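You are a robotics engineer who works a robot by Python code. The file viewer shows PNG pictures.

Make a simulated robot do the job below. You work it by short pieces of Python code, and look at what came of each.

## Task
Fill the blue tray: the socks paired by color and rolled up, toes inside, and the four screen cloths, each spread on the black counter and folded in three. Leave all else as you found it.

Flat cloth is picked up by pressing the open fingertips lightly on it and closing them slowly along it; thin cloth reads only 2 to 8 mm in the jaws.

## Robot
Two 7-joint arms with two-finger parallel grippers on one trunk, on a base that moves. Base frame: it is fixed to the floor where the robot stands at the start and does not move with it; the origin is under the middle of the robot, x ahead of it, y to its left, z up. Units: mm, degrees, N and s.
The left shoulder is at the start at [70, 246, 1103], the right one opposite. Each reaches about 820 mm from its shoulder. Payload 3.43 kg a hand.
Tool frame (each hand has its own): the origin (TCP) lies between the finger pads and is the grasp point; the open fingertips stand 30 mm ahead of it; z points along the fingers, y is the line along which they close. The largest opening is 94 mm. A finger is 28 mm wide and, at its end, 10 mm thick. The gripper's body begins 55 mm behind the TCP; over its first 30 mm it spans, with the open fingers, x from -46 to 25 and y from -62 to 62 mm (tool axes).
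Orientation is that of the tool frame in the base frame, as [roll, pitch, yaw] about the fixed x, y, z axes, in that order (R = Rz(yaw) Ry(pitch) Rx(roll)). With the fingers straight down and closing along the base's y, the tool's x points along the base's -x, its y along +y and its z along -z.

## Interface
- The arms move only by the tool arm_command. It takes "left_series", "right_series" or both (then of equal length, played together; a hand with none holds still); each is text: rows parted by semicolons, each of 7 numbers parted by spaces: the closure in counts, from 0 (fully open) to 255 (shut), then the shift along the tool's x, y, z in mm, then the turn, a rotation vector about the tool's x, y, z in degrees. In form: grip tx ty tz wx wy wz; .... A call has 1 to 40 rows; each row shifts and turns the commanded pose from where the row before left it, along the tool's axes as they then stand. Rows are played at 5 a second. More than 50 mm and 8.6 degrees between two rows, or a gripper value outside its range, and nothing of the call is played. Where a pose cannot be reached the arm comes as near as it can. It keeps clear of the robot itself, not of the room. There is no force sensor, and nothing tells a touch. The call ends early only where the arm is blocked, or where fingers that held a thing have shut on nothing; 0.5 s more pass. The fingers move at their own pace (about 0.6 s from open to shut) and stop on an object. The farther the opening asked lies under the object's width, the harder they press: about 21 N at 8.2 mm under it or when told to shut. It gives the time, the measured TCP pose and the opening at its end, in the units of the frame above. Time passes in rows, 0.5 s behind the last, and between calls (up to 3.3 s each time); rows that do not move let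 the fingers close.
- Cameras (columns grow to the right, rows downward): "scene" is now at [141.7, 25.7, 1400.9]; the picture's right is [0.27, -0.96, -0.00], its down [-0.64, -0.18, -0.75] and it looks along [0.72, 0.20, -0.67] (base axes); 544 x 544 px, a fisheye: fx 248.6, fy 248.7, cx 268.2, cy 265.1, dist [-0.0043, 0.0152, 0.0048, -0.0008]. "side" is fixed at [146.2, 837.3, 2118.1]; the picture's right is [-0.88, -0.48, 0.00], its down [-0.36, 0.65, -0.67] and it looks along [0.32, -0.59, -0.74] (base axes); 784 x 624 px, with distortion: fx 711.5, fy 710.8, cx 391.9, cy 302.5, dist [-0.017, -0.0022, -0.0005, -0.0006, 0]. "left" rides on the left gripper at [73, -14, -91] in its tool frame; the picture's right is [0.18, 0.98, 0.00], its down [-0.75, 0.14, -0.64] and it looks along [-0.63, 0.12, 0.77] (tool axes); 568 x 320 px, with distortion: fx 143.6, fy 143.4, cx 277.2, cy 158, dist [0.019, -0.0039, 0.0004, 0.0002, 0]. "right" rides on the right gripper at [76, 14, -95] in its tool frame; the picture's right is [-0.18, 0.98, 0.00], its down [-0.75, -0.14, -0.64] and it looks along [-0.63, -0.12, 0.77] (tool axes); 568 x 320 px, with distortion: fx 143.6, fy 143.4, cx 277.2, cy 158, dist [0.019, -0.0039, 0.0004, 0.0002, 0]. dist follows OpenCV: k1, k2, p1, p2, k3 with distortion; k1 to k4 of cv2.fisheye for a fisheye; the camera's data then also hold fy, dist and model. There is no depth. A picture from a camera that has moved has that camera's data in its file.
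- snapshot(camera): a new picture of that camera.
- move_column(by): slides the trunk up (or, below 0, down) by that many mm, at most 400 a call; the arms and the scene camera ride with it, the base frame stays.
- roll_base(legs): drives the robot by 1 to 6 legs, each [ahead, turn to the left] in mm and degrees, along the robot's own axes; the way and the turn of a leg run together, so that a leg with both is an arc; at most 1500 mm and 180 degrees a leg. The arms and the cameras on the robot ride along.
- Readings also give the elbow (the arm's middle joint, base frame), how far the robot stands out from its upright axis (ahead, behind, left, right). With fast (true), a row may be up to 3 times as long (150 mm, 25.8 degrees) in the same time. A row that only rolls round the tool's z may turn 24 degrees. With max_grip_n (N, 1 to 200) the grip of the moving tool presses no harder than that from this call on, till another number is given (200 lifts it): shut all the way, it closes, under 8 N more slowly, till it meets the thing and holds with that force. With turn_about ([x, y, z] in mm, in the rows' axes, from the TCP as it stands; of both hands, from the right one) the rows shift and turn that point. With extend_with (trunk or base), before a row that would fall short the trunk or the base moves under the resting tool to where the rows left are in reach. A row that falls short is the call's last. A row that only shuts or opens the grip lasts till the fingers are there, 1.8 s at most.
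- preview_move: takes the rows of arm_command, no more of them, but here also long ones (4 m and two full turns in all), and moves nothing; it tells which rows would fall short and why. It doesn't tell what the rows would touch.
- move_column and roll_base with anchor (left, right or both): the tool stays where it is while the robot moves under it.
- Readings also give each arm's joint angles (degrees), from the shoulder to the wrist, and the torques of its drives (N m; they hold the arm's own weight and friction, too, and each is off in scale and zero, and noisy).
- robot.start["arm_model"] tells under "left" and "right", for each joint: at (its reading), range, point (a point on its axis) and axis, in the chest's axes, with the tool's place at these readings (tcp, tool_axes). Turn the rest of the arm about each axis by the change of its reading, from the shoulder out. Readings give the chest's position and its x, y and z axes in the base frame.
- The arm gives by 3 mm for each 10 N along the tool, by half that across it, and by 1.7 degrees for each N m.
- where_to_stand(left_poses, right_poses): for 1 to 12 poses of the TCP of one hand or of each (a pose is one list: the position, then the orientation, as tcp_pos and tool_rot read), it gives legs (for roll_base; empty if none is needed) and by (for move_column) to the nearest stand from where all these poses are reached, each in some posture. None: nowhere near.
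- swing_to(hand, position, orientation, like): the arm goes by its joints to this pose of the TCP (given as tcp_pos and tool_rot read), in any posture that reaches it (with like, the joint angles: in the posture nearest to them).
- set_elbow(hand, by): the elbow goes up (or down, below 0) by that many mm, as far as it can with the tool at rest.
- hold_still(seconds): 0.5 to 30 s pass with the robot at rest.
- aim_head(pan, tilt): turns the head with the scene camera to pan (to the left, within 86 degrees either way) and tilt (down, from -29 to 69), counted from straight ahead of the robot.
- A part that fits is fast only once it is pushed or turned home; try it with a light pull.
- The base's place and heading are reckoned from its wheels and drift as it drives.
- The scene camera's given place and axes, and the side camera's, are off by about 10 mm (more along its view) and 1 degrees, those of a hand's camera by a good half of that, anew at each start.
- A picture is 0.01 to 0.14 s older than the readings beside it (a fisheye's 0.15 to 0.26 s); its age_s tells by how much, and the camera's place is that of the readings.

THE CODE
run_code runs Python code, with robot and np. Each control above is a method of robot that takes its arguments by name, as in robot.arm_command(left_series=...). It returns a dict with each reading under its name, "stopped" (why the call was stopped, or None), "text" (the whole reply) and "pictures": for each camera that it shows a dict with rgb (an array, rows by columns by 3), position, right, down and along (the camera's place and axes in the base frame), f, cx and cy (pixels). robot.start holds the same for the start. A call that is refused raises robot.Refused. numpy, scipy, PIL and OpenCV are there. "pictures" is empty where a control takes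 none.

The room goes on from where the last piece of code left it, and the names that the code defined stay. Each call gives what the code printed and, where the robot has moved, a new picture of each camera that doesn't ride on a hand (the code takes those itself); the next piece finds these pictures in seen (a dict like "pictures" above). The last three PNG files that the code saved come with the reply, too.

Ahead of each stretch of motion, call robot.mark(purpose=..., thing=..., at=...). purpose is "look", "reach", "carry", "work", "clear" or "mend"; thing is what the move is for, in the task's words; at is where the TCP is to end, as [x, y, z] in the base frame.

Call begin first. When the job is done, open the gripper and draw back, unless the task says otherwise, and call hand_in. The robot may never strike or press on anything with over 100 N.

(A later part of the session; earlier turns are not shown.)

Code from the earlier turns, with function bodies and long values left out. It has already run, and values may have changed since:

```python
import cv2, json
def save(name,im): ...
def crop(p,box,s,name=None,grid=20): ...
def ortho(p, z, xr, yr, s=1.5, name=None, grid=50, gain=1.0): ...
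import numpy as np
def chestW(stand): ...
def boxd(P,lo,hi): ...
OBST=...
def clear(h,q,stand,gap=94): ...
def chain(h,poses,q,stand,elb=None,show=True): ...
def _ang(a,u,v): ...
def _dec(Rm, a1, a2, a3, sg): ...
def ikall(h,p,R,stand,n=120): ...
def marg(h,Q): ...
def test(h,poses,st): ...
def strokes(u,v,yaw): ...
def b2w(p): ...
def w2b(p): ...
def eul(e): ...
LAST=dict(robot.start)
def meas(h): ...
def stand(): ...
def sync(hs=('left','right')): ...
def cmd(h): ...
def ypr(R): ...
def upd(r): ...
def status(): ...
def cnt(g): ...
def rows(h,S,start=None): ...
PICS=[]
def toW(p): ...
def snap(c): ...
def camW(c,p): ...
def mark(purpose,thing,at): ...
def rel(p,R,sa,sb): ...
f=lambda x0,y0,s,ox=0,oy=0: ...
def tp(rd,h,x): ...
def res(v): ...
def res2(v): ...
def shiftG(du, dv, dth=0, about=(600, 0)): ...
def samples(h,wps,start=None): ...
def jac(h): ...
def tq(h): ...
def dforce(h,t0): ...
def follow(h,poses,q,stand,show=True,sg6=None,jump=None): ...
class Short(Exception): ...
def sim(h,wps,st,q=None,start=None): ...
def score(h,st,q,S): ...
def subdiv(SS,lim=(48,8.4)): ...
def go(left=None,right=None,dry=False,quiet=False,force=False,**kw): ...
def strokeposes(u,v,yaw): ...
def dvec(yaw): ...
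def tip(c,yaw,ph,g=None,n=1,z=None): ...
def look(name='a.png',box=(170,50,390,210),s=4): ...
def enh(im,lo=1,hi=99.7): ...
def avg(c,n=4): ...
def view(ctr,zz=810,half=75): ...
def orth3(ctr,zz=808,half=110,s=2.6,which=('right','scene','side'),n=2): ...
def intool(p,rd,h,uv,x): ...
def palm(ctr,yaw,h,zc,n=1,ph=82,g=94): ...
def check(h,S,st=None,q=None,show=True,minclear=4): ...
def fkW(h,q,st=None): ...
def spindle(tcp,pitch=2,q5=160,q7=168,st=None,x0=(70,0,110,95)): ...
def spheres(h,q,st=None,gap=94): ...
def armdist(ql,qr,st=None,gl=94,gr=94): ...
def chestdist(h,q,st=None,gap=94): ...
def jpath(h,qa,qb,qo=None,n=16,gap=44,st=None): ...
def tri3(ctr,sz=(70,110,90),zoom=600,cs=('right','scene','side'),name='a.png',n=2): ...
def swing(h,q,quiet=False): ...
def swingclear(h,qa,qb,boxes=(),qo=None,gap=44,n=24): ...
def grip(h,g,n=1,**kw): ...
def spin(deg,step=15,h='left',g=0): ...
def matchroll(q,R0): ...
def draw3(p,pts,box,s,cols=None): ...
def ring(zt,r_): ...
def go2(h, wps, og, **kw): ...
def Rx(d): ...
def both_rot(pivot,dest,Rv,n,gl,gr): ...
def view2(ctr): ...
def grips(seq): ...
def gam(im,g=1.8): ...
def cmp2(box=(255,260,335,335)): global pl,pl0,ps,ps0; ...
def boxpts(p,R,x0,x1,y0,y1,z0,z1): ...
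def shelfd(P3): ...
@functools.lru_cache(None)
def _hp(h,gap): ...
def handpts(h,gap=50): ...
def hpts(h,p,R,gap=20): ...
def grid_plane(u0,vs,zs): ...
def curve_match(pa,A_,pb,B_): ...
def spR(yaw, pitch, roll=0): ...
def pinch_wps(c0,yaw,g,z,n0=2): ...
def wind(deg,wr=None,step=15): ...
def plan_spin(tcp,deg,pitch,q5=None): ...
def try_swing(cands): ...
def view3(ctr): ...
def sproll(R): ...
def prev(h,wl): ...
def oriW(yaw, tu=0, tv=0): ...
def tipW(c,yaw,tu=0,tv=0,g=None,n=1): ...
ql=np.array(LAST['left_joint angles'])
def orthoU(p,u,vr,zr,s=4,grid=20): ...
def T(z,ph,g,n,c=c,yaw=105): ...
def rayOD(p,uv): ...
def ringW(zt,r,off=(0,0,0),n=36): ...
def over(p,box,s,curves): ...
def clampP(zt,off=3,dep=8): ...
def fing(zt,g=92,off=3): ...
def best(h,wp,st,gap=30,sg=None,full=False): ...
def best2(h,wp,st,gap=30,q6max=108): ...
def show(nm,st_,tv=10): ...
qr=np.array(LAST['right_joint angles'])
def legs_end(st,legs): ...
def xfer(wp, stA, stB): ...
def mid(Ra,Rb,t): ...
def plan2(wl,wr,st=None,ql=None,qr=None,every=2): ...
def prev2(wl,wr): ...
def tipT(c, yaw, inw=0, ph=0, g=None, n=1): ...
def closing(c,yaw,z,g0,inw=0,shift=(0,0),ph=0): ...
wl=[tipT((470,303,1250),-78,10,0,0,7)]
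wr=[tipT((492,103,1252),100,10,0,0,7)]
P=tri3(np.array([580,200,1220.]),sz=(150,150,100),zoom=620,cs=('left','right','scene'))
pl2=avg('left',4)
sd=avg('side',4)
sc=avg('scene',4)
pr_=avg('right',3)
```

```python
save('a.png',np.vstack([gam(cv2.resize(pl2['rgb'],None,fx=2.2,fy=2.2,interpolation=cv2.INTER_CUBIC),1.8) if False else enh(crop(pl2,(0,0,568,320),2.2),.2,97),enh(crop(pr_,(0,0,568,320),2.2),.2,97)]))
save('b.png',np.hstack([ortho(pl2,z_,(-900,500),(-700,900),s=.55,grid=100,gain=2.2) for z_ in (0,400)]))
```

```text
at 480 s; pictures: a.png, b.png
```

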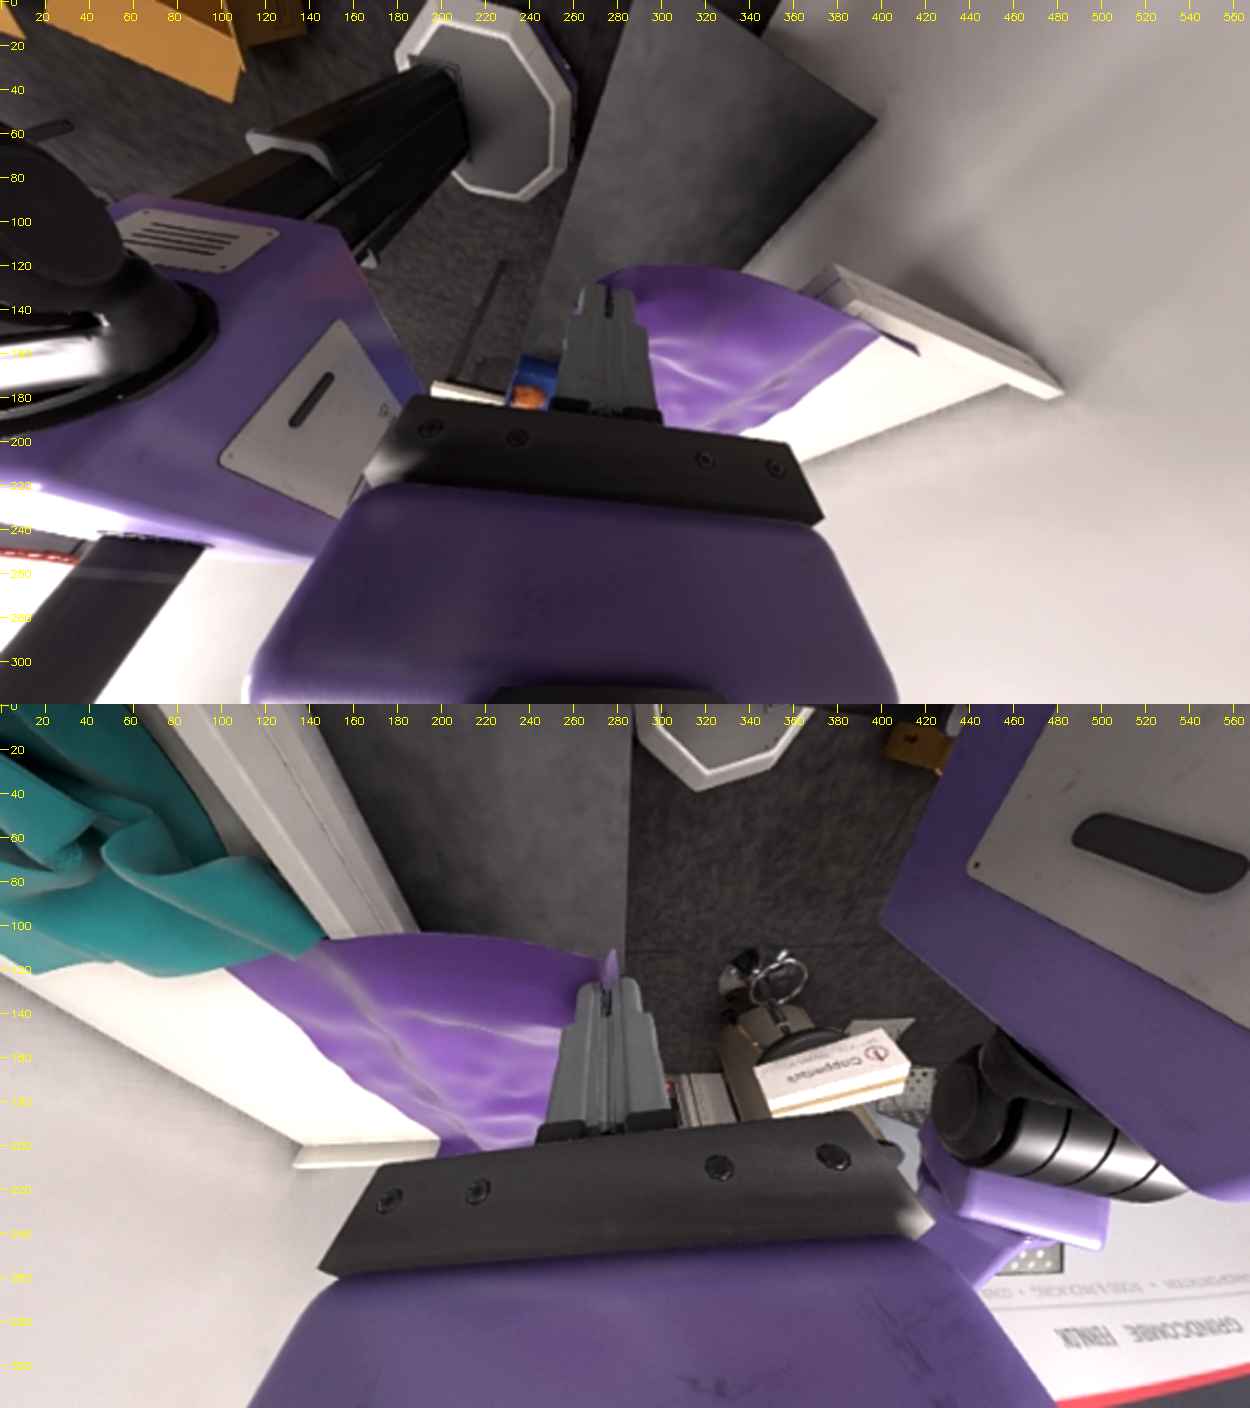

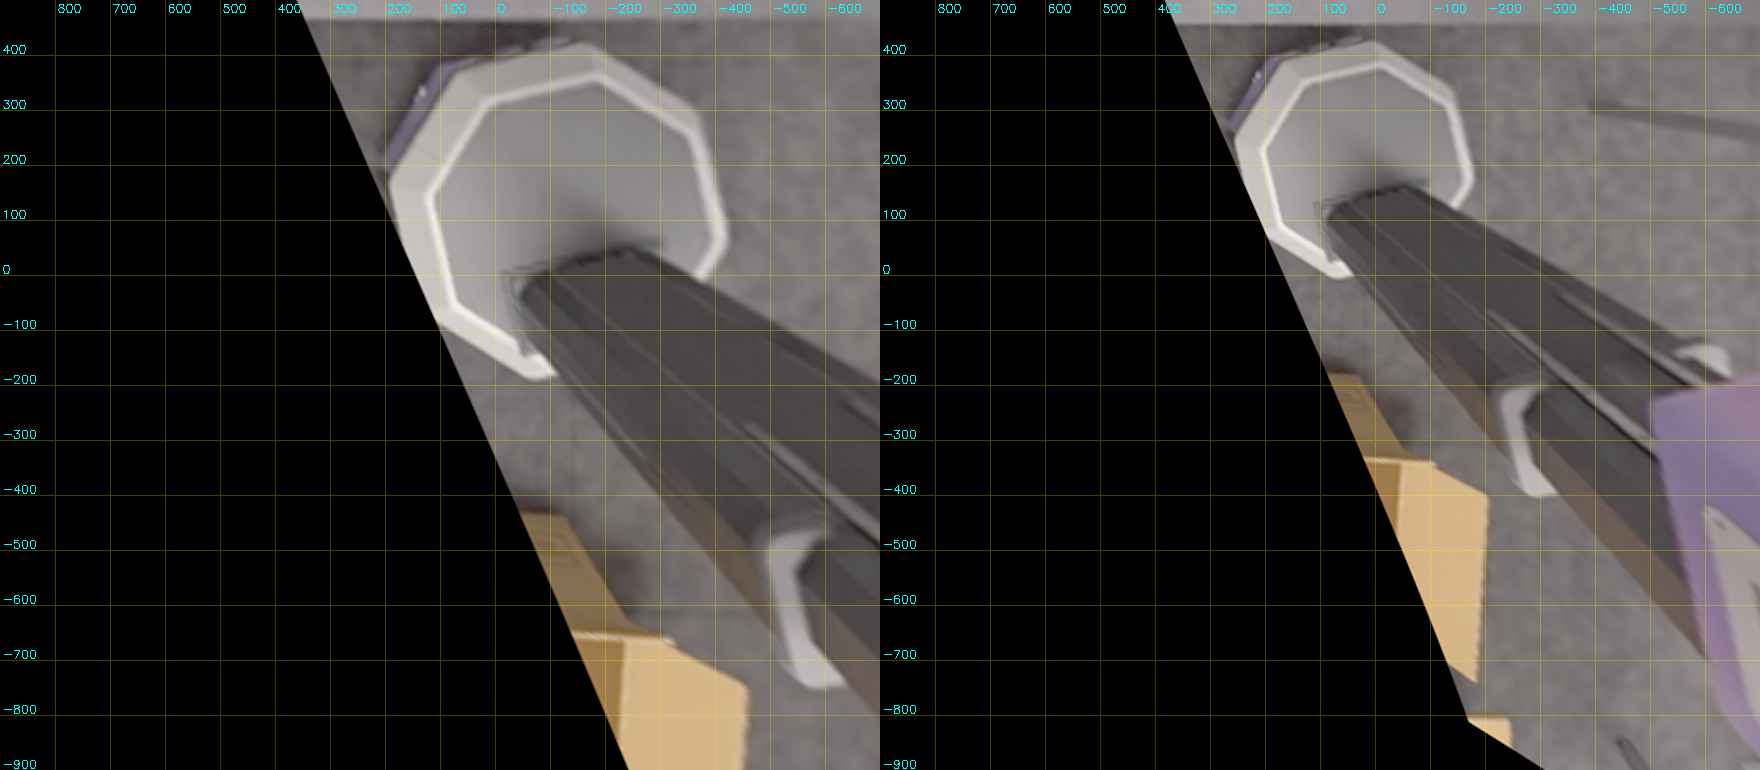

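```python
cur=[]
for z_,col in ((1365,(255,0,0)),(1000,(0,255,0)),(0,(0,255,255))):
    a=np.radians(np.linspace(60,170,30)); cur.append((np.c_[158+590*np.cos(a),-35+590*np.sin(a),np.full(30,z_)],col))
save('a.png',over(pr_,(250,0,568,320),3.5,cur))
for uv in ((332,140),(345,150),(380,165),(400,145)):
    o,d=rayOD(pr_,uv); print(uv,[(o+d*(z_-o[2])/d[2]).round() for z_ in (0,500,900)])
print(type(PICS),list(PICS)[:10] if hasattr(PICS,'__iter__') else '')
```

```text
0.0, 560.0, 310.0]\nchest position: [151.8, 21.5, 978.9]\nchest axes: [[0.9616, 0.2743, 0.0008], [-0.2743, 0.9616, 0.0001], [-0.0007, -0.0003, 1.0]]\nhead pan, tilt: [0.0, 48.0]", 'time': 18.1, 'left_tcp_pos': [448.4, 310.1, 831.7], 'left_tool_rot': [179.7, 0.1, 156.0], 'left_finger_gap': 3.8, 'left_joint angles': [82.3, 64.3, 106.2, 134.1, 51.3, 122.9, 167.1], 'left_joint torques': [8.72, 1.73, 5.99, -0.56, 0.26, 0.29, -0.09], 'left_elbow': [229.0, 558.0, 967.0], 'right_tcp_pos': [727.7, 243.0, 833.4], 'right_tool_rot': [180.0, 5.3, -163.7], 'right_finger_gap': 7.8, 'right_joint angles': [104.8, -11.2, 64.5, 38.7, -33.0, -97.2, 74.7], 'right_joint torques': [15.66, 1.76, 4.97, -4.01, -0.1, -0.05, 0.01], 'right_elbow': [527.0, -42.0, 1038.0], 'trunk travel left (down, up)': [-560.0, 280.0], 'robot x, y, heading': [153.2, 20.3, 16.1], 'stands out': [650.0, 270.0, 560.0, 310.0], 'chest position': [151.8, 21.5, 978.9], 'chest axes': [[0.9616, 0.2743, 0.0008], [-0.2743, 0.9616, 0.0001], [-0.0007, -0.0003, 1.0]], 'head pan, tilt': [0.0, 48.0], 'pictures': {'scene': {'position': array([ 141.7,   25.7, 1400.9]), 'right': array([ 2.715e-01, -9.624e-01, -1.000e-04]), 'down': array([-0.6408, -0.1806, -0.7462]), 'along': array([ 0.7181,  0.2027, -0.6657]), 'f': 248.6, 'cx': 268.2, 'cy': 265.1, 'fy': 248.7, 'dist': array([-0.0043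,  0.0152,  0.0048, -0.0008]), 'model': 'fisheye', 'age_s': 0.247, 'rgb': array([[[0, 0, 0],
        [0, 0, 0],
        [0, 1, 0],
        ...,
        [0, 1, 0],
        [0, 0, 0],
        [0, 0, 0]],

       [[0, 0, 0],
        [0, 0, 0],
        [0, 0, 0],
        ...,
        [0, 0, 0],
        [0, 0, 0],
        [0, 0, 0]],

       [[0, 0, 0],
        [0, 0, 0],
        [0, 0, 0],
        ...,
        [0, 0, 0],
        [0, 0, 0],
        [0, 0, 0]],

       ...,

       [[2, 2, 2],
        [0, 0, 0],
        [0, 0, 0],
        ...,
        [0, 0, 0],
        [0, 0, 0],
        [1, 0, 0]],

       [[0, 0, 1],
        [0, 0, 0],
        [0, 0, 0],
        ...,
        [0, 0, 0],
        [0, 0, 0],
        [2, 1, 1]],

       [[0, 0, 0],
        [0, 0, 0],
        [0, 0, 0],
        ...,
        [0, 0, 0],
        [0, 0, 0],
        [1, 2, 1]]], shape=(544, 544, 3), dtype=uint8)}, 'right': {'position': array([ 340.7, -153.4, 1449. ]), 'right': array([ 0.1877,  0.9822, -0.0038]), 'down': array([ 0.7513, -0.1411,  0.6447]), 'along': array([ 0.6327, -0.1238, -0.7644]), 'f': 143.6, 'cx': 277.2, 'cy': 158.0, 'fy': 143.4, 'dist': array([ 0.019 , -0.0039,  0.0004,  0.0002,  0.    ]), 'model': 'radial', 'age_s': 0.081, 'rgb': array([[[ 46,  42,  44],
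        [ 48,  45,  45],
        [ 50,  46,  47],
        ...,
        [105,  98,  94],
        [104,  98,  95],
        [105,  98,  96]],

       [[ 50,  45,  46],
        [ 49,  46,  45],
        [ 48,  44,  43],
        ...,
        [105,  97,  94],
        [105,  97,  94],
        [105,  97,  94]],

       [[ 52,  47,  47],
        [ 51,  47,  46],
        [ 51,  47,  47],
        ...,
        [106,  99,  96],
        [106,  99,  95],
        [105,  96,  95]],

       ...,

       [[131, 121, 117],
        [128, 119, 115],
        [126, 118, 113],
        ...,
        [207, 196, 193],
        [207, 196, 193],
        [206, 196, 193]],

       [[129, 119, 115],
        [124, 115, 111],
        [123, 114, 110],
        ...,
        [207, 197, 193],
        [206, 195, 193],
        [206, 197, 193]],

       [[128, 119, 115],
        [123, 113, 109],
        [120, 111, 106],
        ...,
        [208, 198, 195],
        [206, 197, 194],
        [208, 199, 195]]], shape=(320, 568, 3), dtype=uint8)}, 'left': {'position': array([ 364.5,  207.6, 1449.2]), 'right': array([-1.868e-01,  9.824e-01, -2.000e-04]), 'down': array([0.7554, 0.1438, 0.6394]), 'along': array([ 0.6281,  0.1193, -0.769 ]), 'f': 143.6, 'cx': 277.2, 'cy': 158.0, 'fy': 143.4, 'dist': array([ 0.019 , -0.0039,  0.0004,  0.0002,  0.    ]), 'model': 'radial', 'age_s': 0.099, 'rgb': array([[[212, 194, 173],
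        [211, 194, 174],
        [211, 195, 174],
        ...,
        [ 20,  15,  16],
        [ 20,  16,  16],
        [ 21,  16,  16]],

       [[211, 194, 173],
        [210, 193, 172],
        [211, 194, 173],
        ...,
        [ 20,  15,  15],
        [ 21,  16,  16],
        [ 22,  17,  17]],

       [[211, 194, 173],
        [210, 193, 172],
        [210, 193, 172],
        ...,
        [ 20,  15,  16],
        [ 21,  16,  17],
        [ 22,  17,  17]],

       ...,

       [[173, 164, 162],
        [173, 163, 162],
        [173, 164, 162],
        ...,
        [160, 151, 149],
        [160, 151, 148],
        [160, 151, 148]],

       [[173, 164, 163],
        [172, 163, 161],
        [172, 163, 161],
        ...,
        [160, 152, 149],
        [160, 151, 148],
        [161, 152, 149]],

       [[172, 163, 161],
        [173, 165, 163],
        [173, 165, 162],
        ...,
        [159, 151, 148],
        [159, 150, 148],
        [161, 151, 148]]], shape=(320, 568, 3), dtype=uint8)}, 'side': {'position': array([ 146.2,  837.3, 2118.1]), 'right': array([-0.8766, -0.4812,  0.    ]), 'down': array([-0.356 ,  0.6485, -0.6728]), 'along': array([ 0.3238, -0.5898, -0.7398]), 'f': 711.5, 'cx': 391.9, 'cy': 302.5, 'fy': 710.8, 'dist': array([-0.017 , -0.0022, -0.0005, -0.0006,  0.    ]), 'model': 'radial', 'age_s': 0.094, 'rgb': array([[[196, 189, 187],
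        [194, 187, 183],
        [192, 187, 183],
        ...,
        [117, 110, 106],
        [114, 108, 103],
        [116, 110, 106]],

       [[194, 187, 185],
        [192, 185, 182],
        [191, 185, 182],
        ...,
        [115, 109, 105],
        [115, 110, 107],
        [115, 110, 107]],

       [[190, 184, 183],
        [190, 184, 182],
        [190, 183, 180],
        ...,
        [114, 109, 106],
        [115, 110, 107],
        [115, 109, 107]],

       ...,

       [[165, 158, 159],
        [165, 160, 158],
        [159, 154, 153],
        ...,
        [ 65,  35,  10],
        [ 64,  34,   9],
        [ 66,  36,  11]],

       [[165, 159, 160],
        [164, 160, 159],
        [161, 157, 155],
        ...,
        [ 62,  33,   7],
        [ 64,  36,  10],
        [ 65,  37,  10]],

       [[166, 162, 160],
        [165, 161, 159],
        [161, 157, 155],
        ...,
        [ 62,  34,   6],
        [ 64,  36,  10],
        [ 64,  34,   7]]], shape=(624, 784, 3), dtype=uint8)}}, 'arm_model': {'left': {'at': [165.76, 14.78, 32.71, 56.61, 86.5, 160.53, 128.52], 'range': [[-66.0, 170.0], [-23.0, 147.0], [-147.0, 147.0], [2.0, 144.0], [-164.0, 164.0], [-164.0, 164.0], [-172.0, 172.0]], 'point': [[69.8, 177.1, 0.1], [69.8, 246.4, 0.1], [90.5, 268.5, 81.5], [163.8, 304.7, 269.3], [245.8, 287.9, 342.3], [436.8, 220.6, 445.7], [436.7, 220.6, 390.7]], 'axis': [[0.0, -1.0, 0.0001], [-0.9693, 0.0, 0.2459], [-0.2377, -0.2551, -0.9372], [0.4711, 0.8135, -0.341], [-0.8401, 0.2959, -0.4546], [-0.6775, 0.5377, 0.5018], [0.0027, 0.0004, 1.0]], 'slides': [False, False, False, False, False, False, False], 'tcp': [436.3, 220.5, 255.7], 'tool_axes': [[-1.0, -0.0026, 0.0027], [-0.0026, 1.0, -0.0003], [-0.0027, -0.0004, -1.0]]}, 'right': {'at': [164.76, 16.43, 45.38, 61.84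, 43.34, -157.91, 100.3], 'range': [[-66.0, 170.0], [-23.0, 147.0], [-147.0, 147.0], [2.0, 144.0], [-164.0, 164.0], [-164.0, 164.0], [-172.0, 172.0]], 'point': [[69.8, -177.0, 0.1], [69.8, -246.2, 0.1], [91.7, -270.8, 80.5], [164.4, -307.8, 268.4], [242.4, -274.6, 340.1], [416.0, -168.1, 441.4], [416.2, -168.3, 386.4]], 'axis': [[0.0, -1.0, 0.0001], [0.9649, 0.0, -0.2626], [0.2519, -0.2827, 0.9255], [-0.6346, 0.6738, 0.3785], [0.763, 0.4684, 0.4454], [0.8543, 0.1496, -0.4979], [0.0034, -0.004, -1.0]], 'slides': [False, False, False, False, False, False, False], 'tcp': [416.6, -168.8, 251.4], 'tool_axes': [[-1.0, 0.0039, -0.0034], [0.0039, 1.0, -0.004], [0.0034, -0.004, -1.0]]}}, "left joints allow a turn about the tool's z of": [350.0, -30.0], "right joints allow a turn about the tool's z of": [110.0, -250.0]})]
at 480 s; pictures: a.png
```

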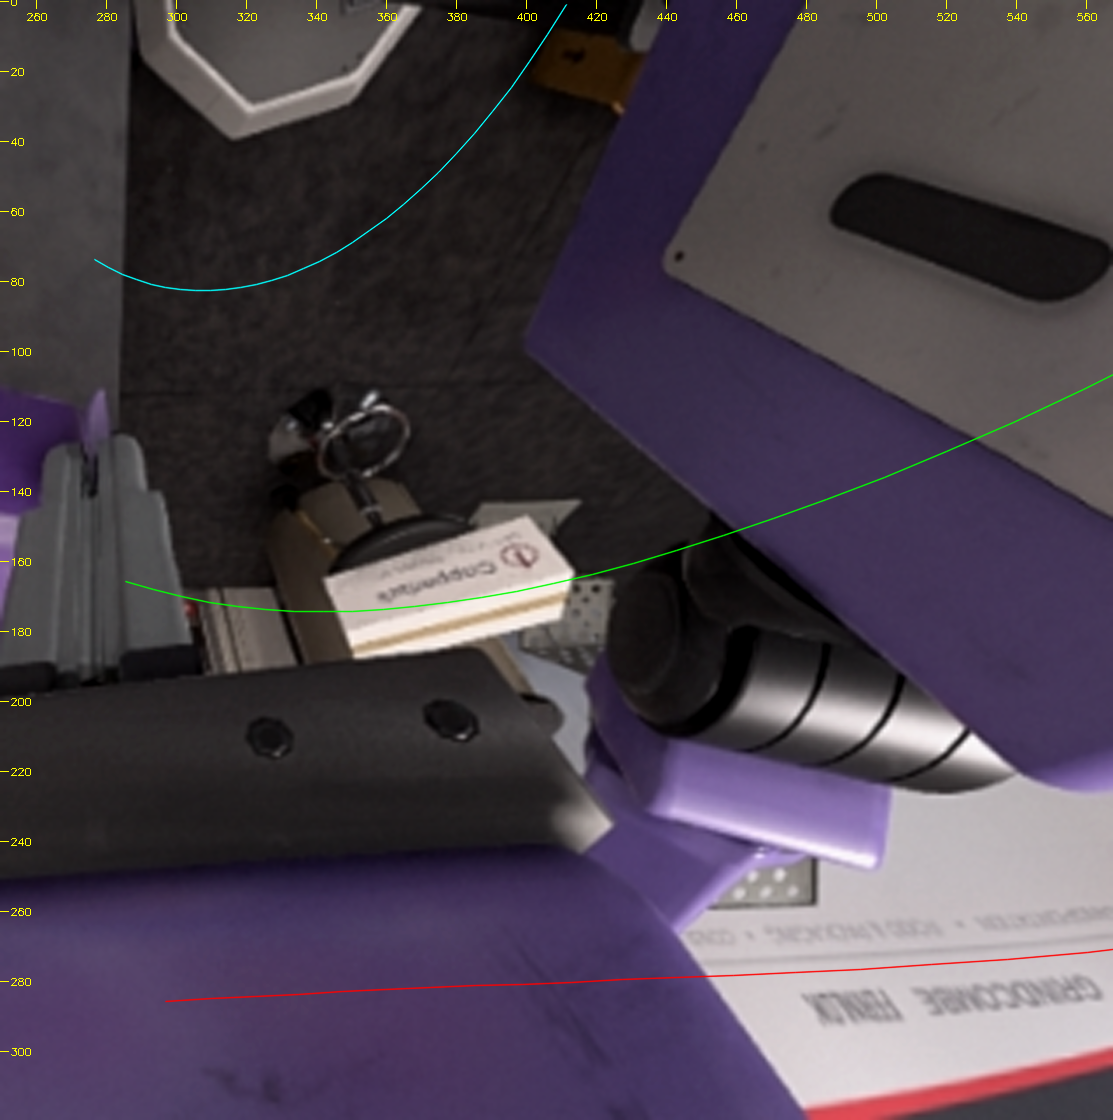

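```python
mark('carry','purple screen cloth to the black counter',(470,-190,1280))
legs=[[0,66],[-224,0],[0,-79]]; print(np.round(legs_end(stand(),legs)))
r=upd(robot.roll_base(legs=legs)); sync(); print(r['stopped']); status()
sc=avg('scene',3); sd=avg('side',3); pl2=avg('left',2); pr_=avg('right',2)
save('a.png',np.hstack([enh(crop(pl2,(100,0,460,260),2.6),.5,99.9),enh(crop(pr_,(100,0,460,260),2.6),.5,99.9)]))
```

```text
[ 116. -255.    0. 1255.]
None
t 488.5 stand [ 1.1340e+02 -2.5360e+02  3.0000e-01  1.2546e+03]
left [ 492.3   13.1 1279.1] ypr [-90.8  10.2  -0.1] gap 2.2 dcmd [0. 0. 0.] q [ 156.   68.   54.  117.  -10. -121.   -3.] ('rimF', 111, array([ 248.,  254., 1366.]))
right [ 469.4 -197.5 1281.1] ypr [87.2  9.8 -0.1] gap 2.4 dcmd [0. 0. 0.] q [ 128.   18.   89.  101.  -21. -101.   28.] ('rimF', 134, array([ 410., -558., 1430.]))
at 490 s; pictures: scene, side, a.png
```

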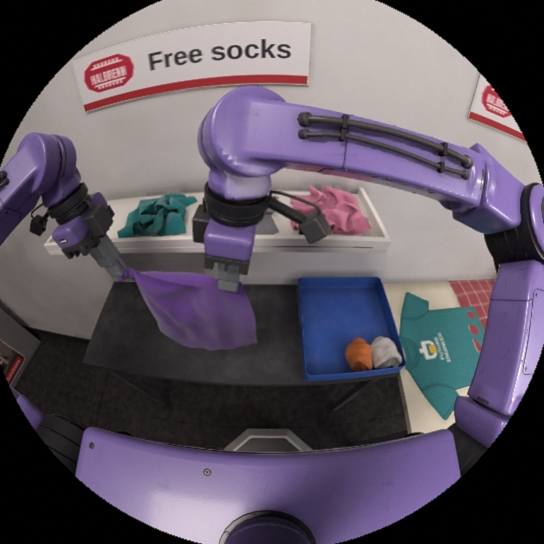

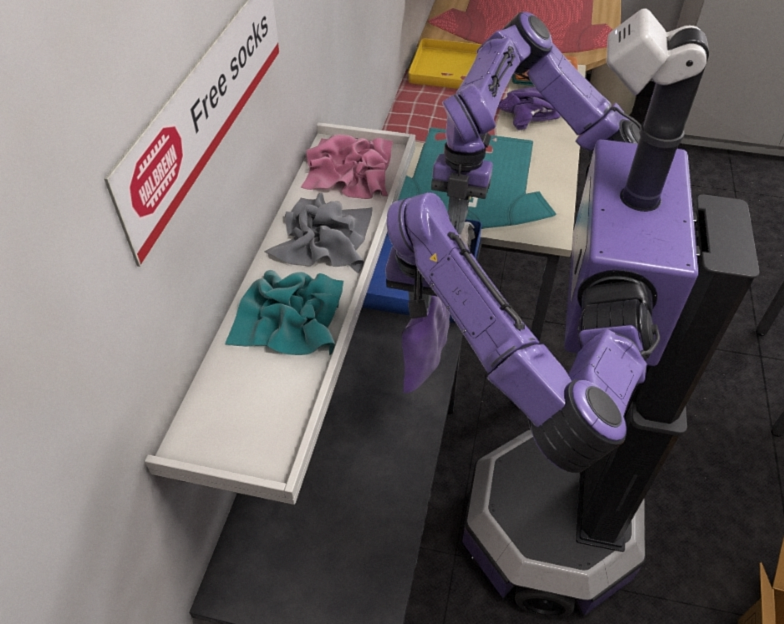

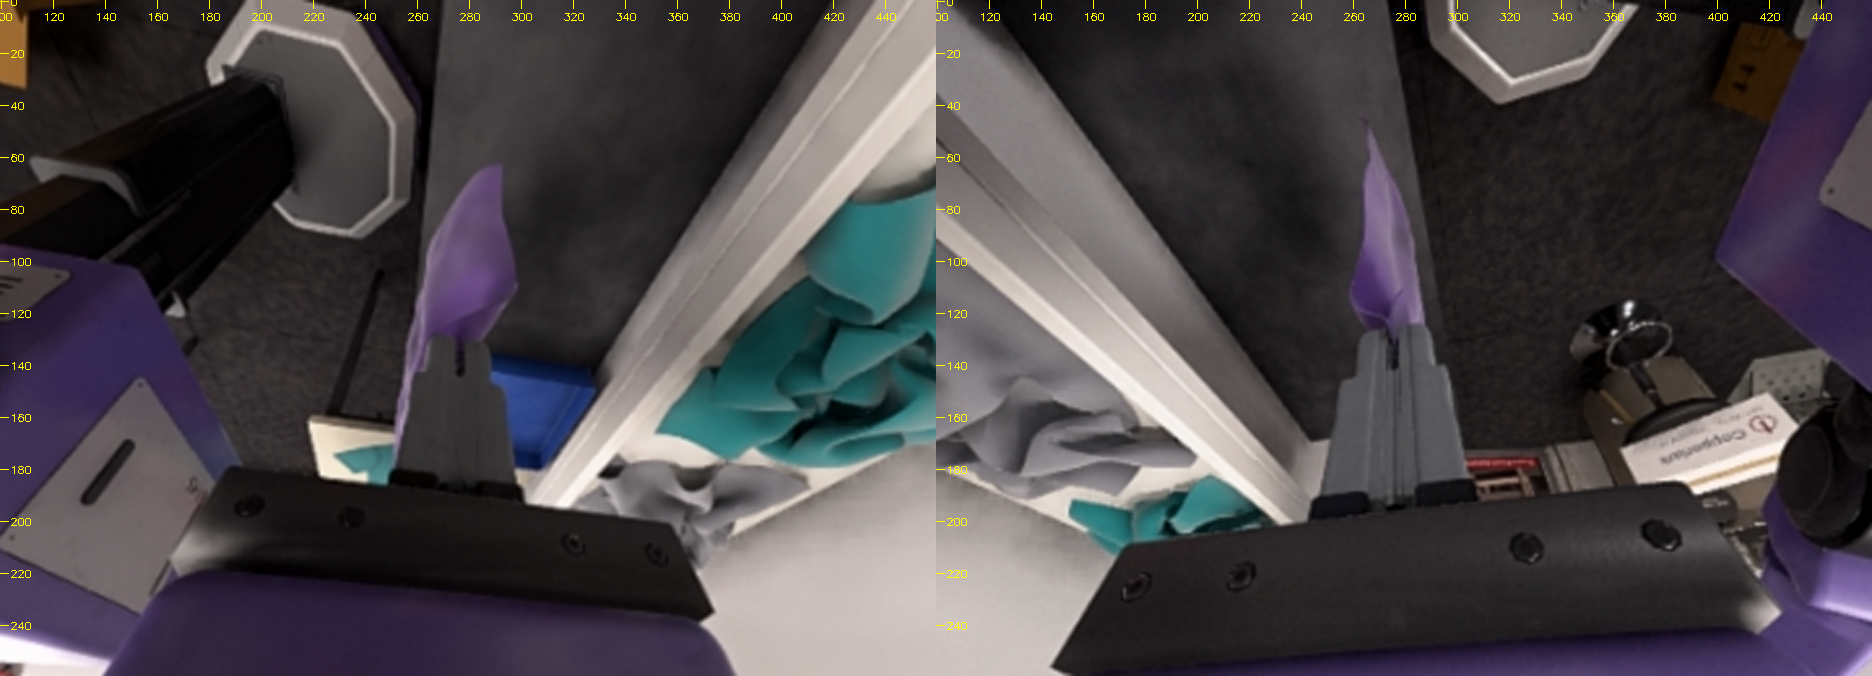

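```python
cur=[([(454,-358,856),(816,-358,856),(816,-679,856),(454,-679,856),(454,-358,856)],(0,255,0)),([(448,416,800),(448,-680,800)],(0,255,255)),([(827,416,800),(827,-680,800)],(0,255,255)),([(448,416,800),(827,416,800)],(0,255,255)),([(609,348,1218),(609,-522,1218),(830,-522,1218)],(255,0,0))]
def dens(C,n=30): C=np.array(C,float); return np.vstack([np.linspace(a,b,n) for a,b in zip(C[:-1],C[1:])])
MAPC=[(dens(C),col) for C,col in cur]
save('a.png',over(sc,(60,170,430,410),5,MAPC))
save('b.png',np.hstack([over(pl2,(160,0,460,240),3,MAPC),over(pr_,(100,0,400,240),3,MAPC)]))
save('c.png',orthoU(sc,485,(-260,80),(960,1300),s=3))
```

```text
at 490 s; pictures: a.png, b.png, c.png
```

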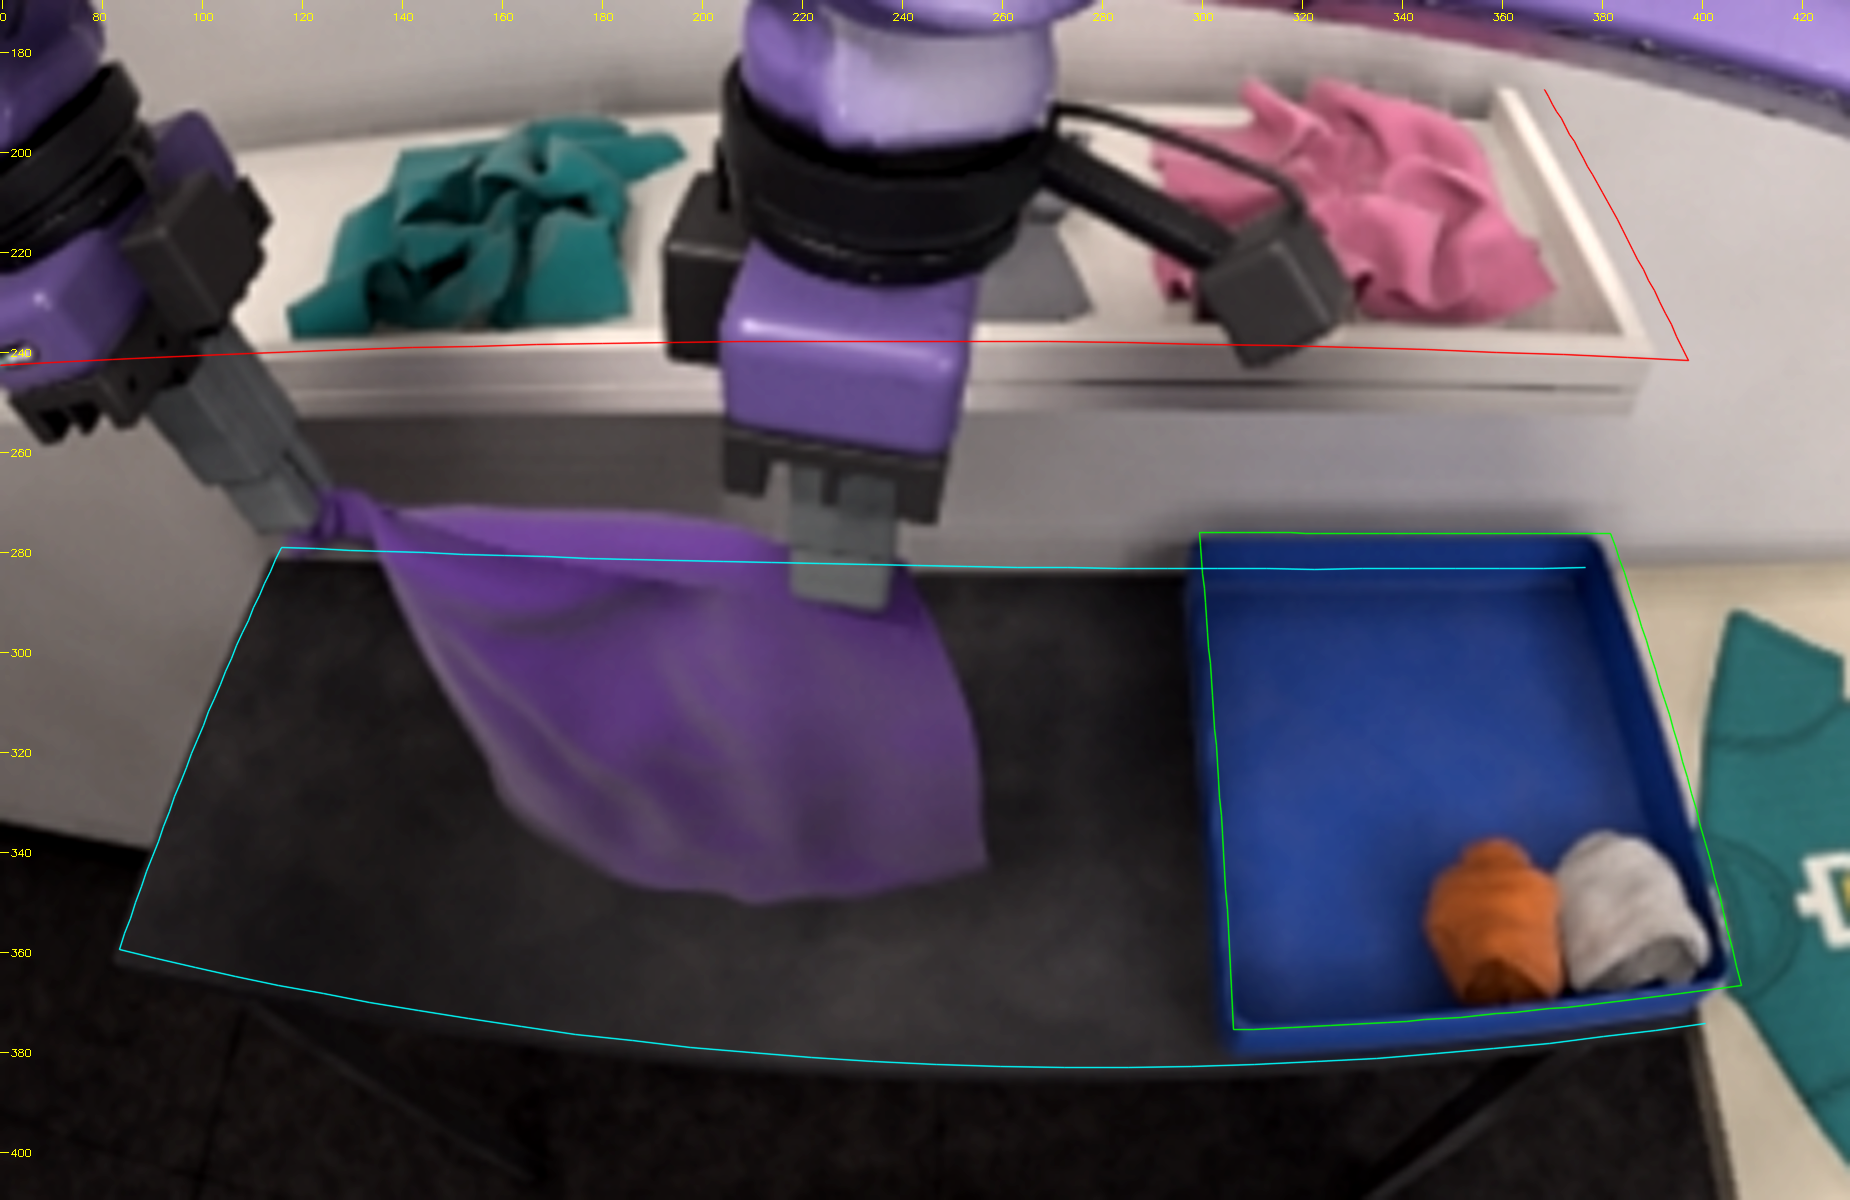

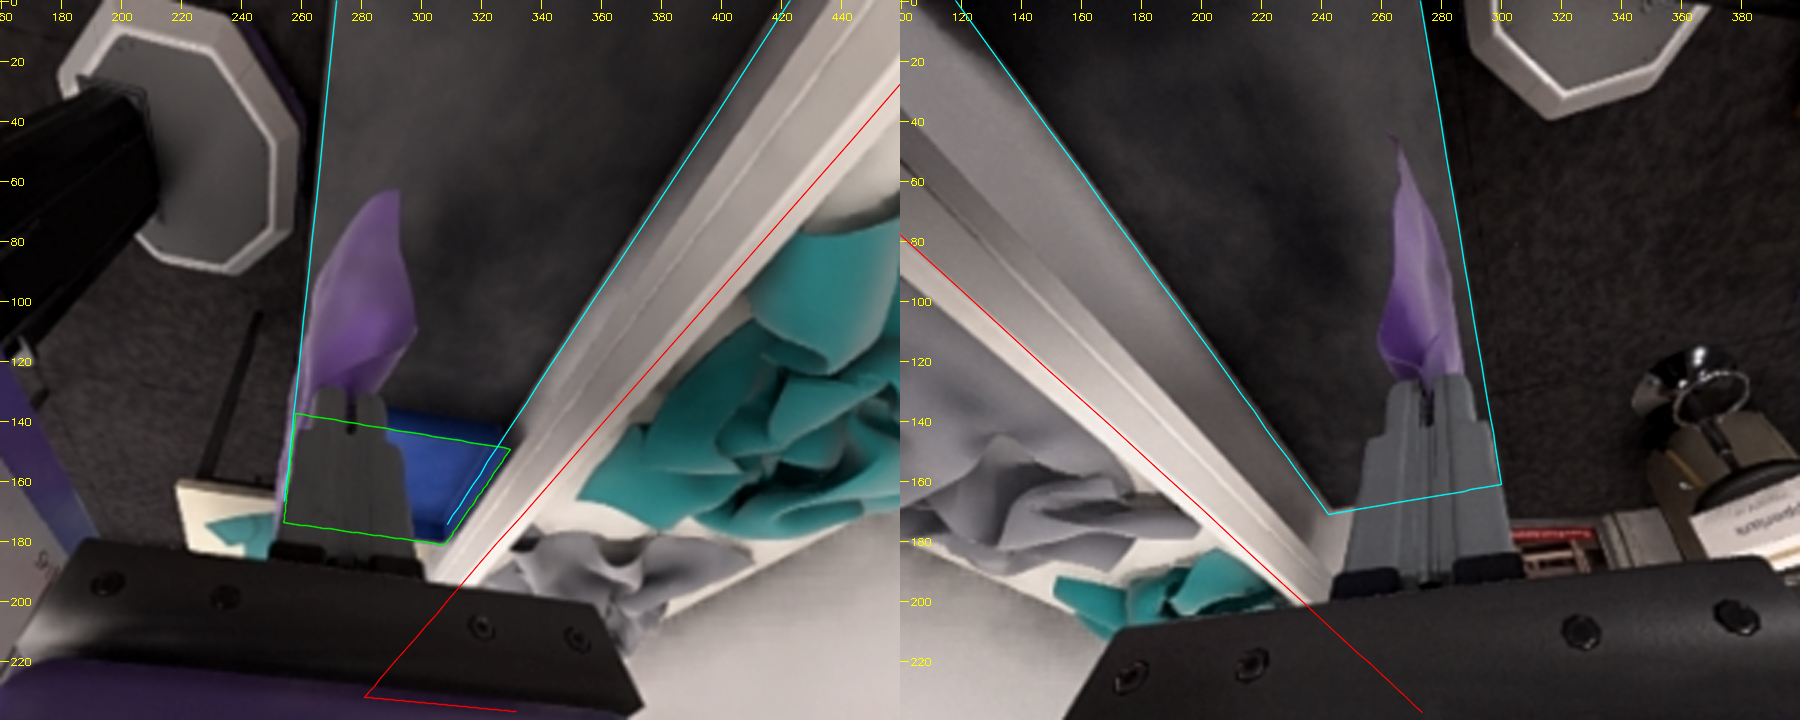

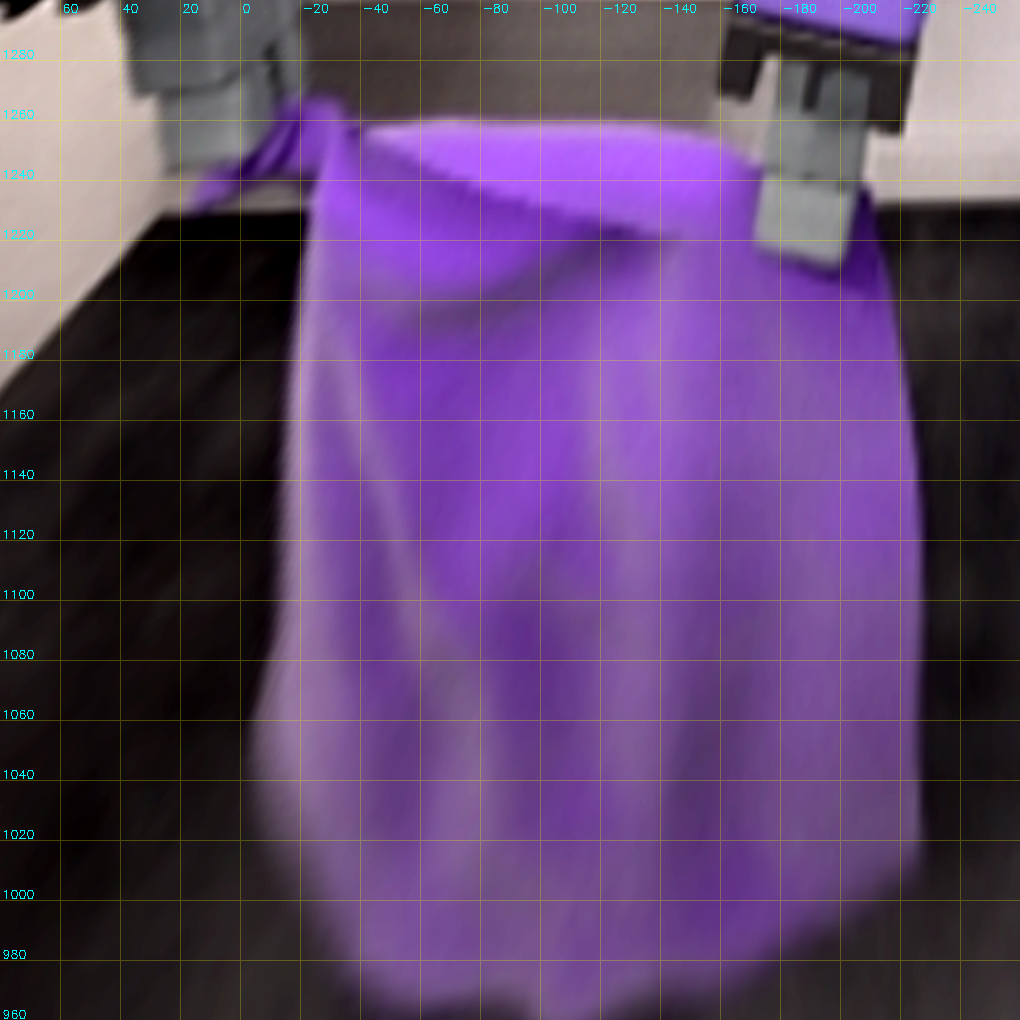

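```python
s0_=stand(); shiftG(0,-7,0); print(np.round(s0_,1),np.round(stand(),1))
```

```text
[ 1.1340e+02 -2.5360e+02  3.0000e-01  1.2546e+03] [ 1.1340e+02 -2.4660e+02  3.0000e-01  1.2546e+03]
at 490 s; pictures: none, as the robot has not moved
```

```python
shiftG(0,14,0); sync(); status()
OBST['rimR']=((609,-510,1181),(840,-494,1218)); OBST['rimF']=((609,-510,1181),(621,348,1218)); OBST['shelf']=((610,-510,1181),(840,348,1190))
st=stand(); ZC=1045; dz=ZC-st[3]
wl=[tipT((395,-65,1150),-90,10,0,0,8)]; wr=[tipT((395,-267,1150),90,10,0,0,8)]
SS=plan2(wl,wr,every=4); prev2(wl,wr)
def seq(h,wps,q,st,start,sg=-1):
    S=samples(h,wps,start=start); o=follow(h,[(s[0],s[1]) for s in S],q,st,False,sg6=sg,jump=60); return S,o
ql=follow('left',[(s[0],s[1]) for s in SS['left']],np.array(LAST['left_joint angles']),st,False,sg6=-1,jump=60)[-1][0]
qr=follow('right',[(s[0],s[1]) for s in SS['right']],np.array(LAST['right_joint angles']),st,False,sg6=-1,jump=60)[-1][0]
st2=(st[0],st[1],st[2],ZC)
def layW(v0,v1,yaw,uend,inw=10):
    return [tipT((430,v0,900),yaw,inw,0,0,3),tipT((480,v0+(v1-v0)*.4,840),yaw,inw,0,0,5),tipT((560,v0+(v1-v0)*.8,820),yaw,inw,0,0,5),tipT((uend,v1,813),yaw,inw,0,0,10)]
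for h,q,v0,v1,yw in (('left',ql,-65,-98,-90),('right',qr,-267,-300,90)):
    S,o=seq(h,layW(v0,v1,yw,720),q,st2,fkW(h,q,st2)[:2])
    for s,x in list(zip(S,o))[::3]+[(S[-1],o[-1])]: print(h,s[0].round(),None if x is None else (x[0].round(),clear(h,x[0],st2,5),chestdist(h,x[0],st2,5)))
```

```text
t 488.5 stand [ 1.1340e+02 -2.6060e+02  3.0000e-01  1.2546e+03]
left [ 492.3    6.1 1279.1] ypr [-90.8  10.2  -0.1] gap 2.2 dcmd [0. 0. 0.] q [ 156.   68.   54.  117.  -10. -121.   -3.] ('rimF', 111, array([ 248.,  247., 1366.]))
right [ 469.4 -204.5 1281.1] ypr [87.2  9.8 -0.1] gap 2.4 dcmd [0. 0. 0.] q [ 128.   18.   89.  101.  -21. -101.   28.] ('rimF', 134, array([ 410., -565., 1430.]))
0 [ 484.    0. 1271.] (array([ 157,   69,   53,  119,  -11, -119,   -3]), ('rimF', 114)) | [ 463. -210. 1272.] (array([128,  19,  89, 104, -22, -99,  28]), ('rimF', 135)) 142
4 [ 427.  -38. 1213.] (array([ 162,   75,   48,  137,  -19, -108,    2]), ('rimF', 127)) | [ 420. -250. 1213.] (array([124,  29,  88, 122, -30, -92,  31]), ('rimF', 136)) 143
6 [ 402.  -55. 1187.] None | [ 401. -267. 1187.] (array([124,  32,  86, 130, -34, -87,  31]), ('rimF', 148)) 
7 [ 395.  -60. 1180.] None | [ 395. -272. 1180.] (array([124,  33,  85, 132, -35, -86,  30]), ('rimF', 153)) 
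8 left hand would fall short: row 8 (row 8: joint 4 at its end (1 is at the shoulder); short by 14.0 mm and 0.0 degrees; the last pose is in reach with the trunk moved by -50.0 mm; with extend_with the robot looks for a place from which the rows are in reach)
Traceback (most recent call last):
  File "code230", line 8, in <module>
    ql=follow('left',[(s[0],s[1]) for s in SS['left']],np.array(LAST['left_joint angles']),st,False,sg6=-1,jump=60)[-1][0]
       ~~~~~~~~~~~~~~~~~~~~~~~~~~~~~~~~~~~~~~~~~~~~~~~~~~~~~~~~~~~~~~~~~~~~~~~~~~~~~~~~~~~~~~~~~~~~~~~~~~~~~~~~~~~~~~~~^^^
TypeError: 'NoneType' object is not subscriptable
at 490 s; pictures: scene, side
```

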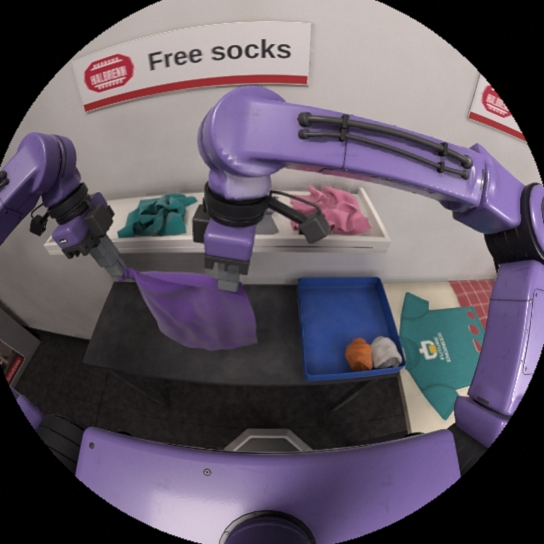

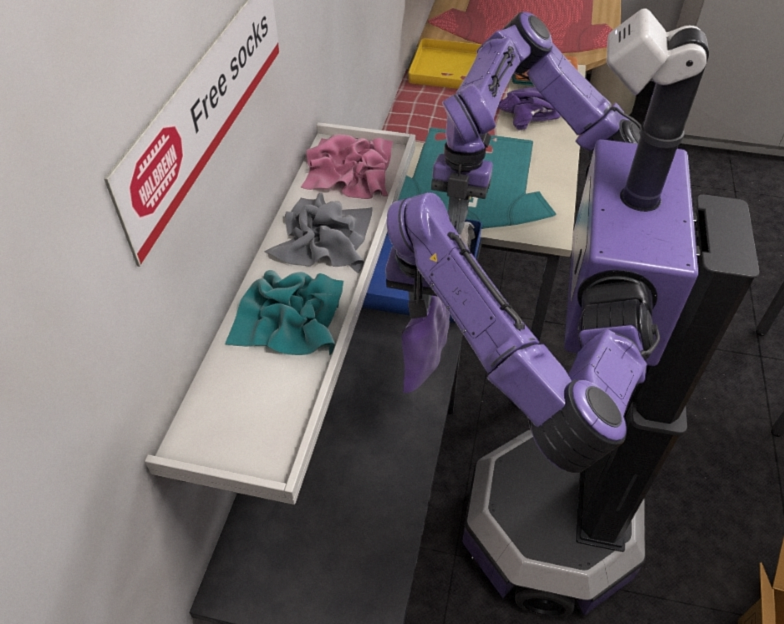

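```python
def H(h,c,tu=0,inw=0,g=None,n=1,dy=0):
    # closing along u, camera outward; tu: fingers lean to +u; inw: fingers lean toward the other hand; dy: extra yaw
    return tipT(c,(-90 if h=='left' else 90)+dy,inw,tu if h=='left' else -tu,g,n)
print(H('left',(0,0,0),-20)[2][:,2].round(2),H('right',(0,0,0),-20)[2][:,2].round(2))
wl=[H('left',(398,-60,1160),-20,8,0,8)]; wr=[H('right',(398,-264,1160),-20,8,0,8)]
SS=plan2(wl,wr,every=4); prev2(wl,wr)
ql=follow('left',[(s[0],s[1]) for s in SS['left']],np.array(LAST['left_joint angles']),st,False,sg6=-1,jump=60)[-1][0]
qr=follow('right',[(s[0],s[1]) for s in SS['right']],np.array(LAST['right_joint angles']),st,False,sg6=-1,jump=60)[-1][0]
def layW(h,v0,v1,uend,inw=8):
    return [H(h,(415,v0,890),-22,inw,0,4),H(h,(480,v0+(v1-v0)*.4,838),-22,inw,0,5),H(h,(560,v0+(v1-v0)*.8,820),-18,inw,0,5),H(h,(uend,v1,813),-8,inw,0,10)]
for h,q,v0,v1 in (('left',ql,-60,-96),('right',qr,-264,-300)):
    S,o=seq(h,layW(h,v0,v1,720),q,st2,fkW(h,q,st2)[:2])
    for s,x in list(zip(S,o))[::3]+[(S[-1],o[-1])]: print(h,s[0].round(),None if x is None else (x[0].round(),clear(h,x[0],st2,5),chestdist(h,x[0],st2,5)))
```

```text
[-0.34 -0.   -0.94] [-0.34  0.   -0.94]
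0 [4.850e+02 1.000e+00 1.271e+03] (array([ 155,   68,   55,  118,   -8, -122,   -1]), ('rimF', 115)) | [ 464. -210. 1273.] (array([ 126,   19,   89,  102,  -20, -101,   28]), ('rimF', 132)) 142
4 [ 436.  -35. 1218.] (array([ 150,   68,   54,  128,   -7, -117,    5]), ('rimF', 107)) | [ 428. -247. 1219.] (array([121,  27,  87, 113, -18, -97,  26]), ('rimF', 116)) 140
7 [ 408.  -56. 1188.] (array([ 145,   66,   54,  132,   -7, -113,    7]), ('rimF', 116)) | [ 408. -268. 1188.] (array([117,  31,  85, 118, -16, -96,  24]), ('rimF', 117)) 138
8 every row is in reach
Traceback (most recent call last):
  File "code231", line 12, in <module>
    S,o=seq(h,layW(h,v0,v1,720),q,st2,fkW(h,q,st2)[:2])
                                  ^^^
NameError: name 'st2' is not defined
at 490 s; pictures: scene, side
```

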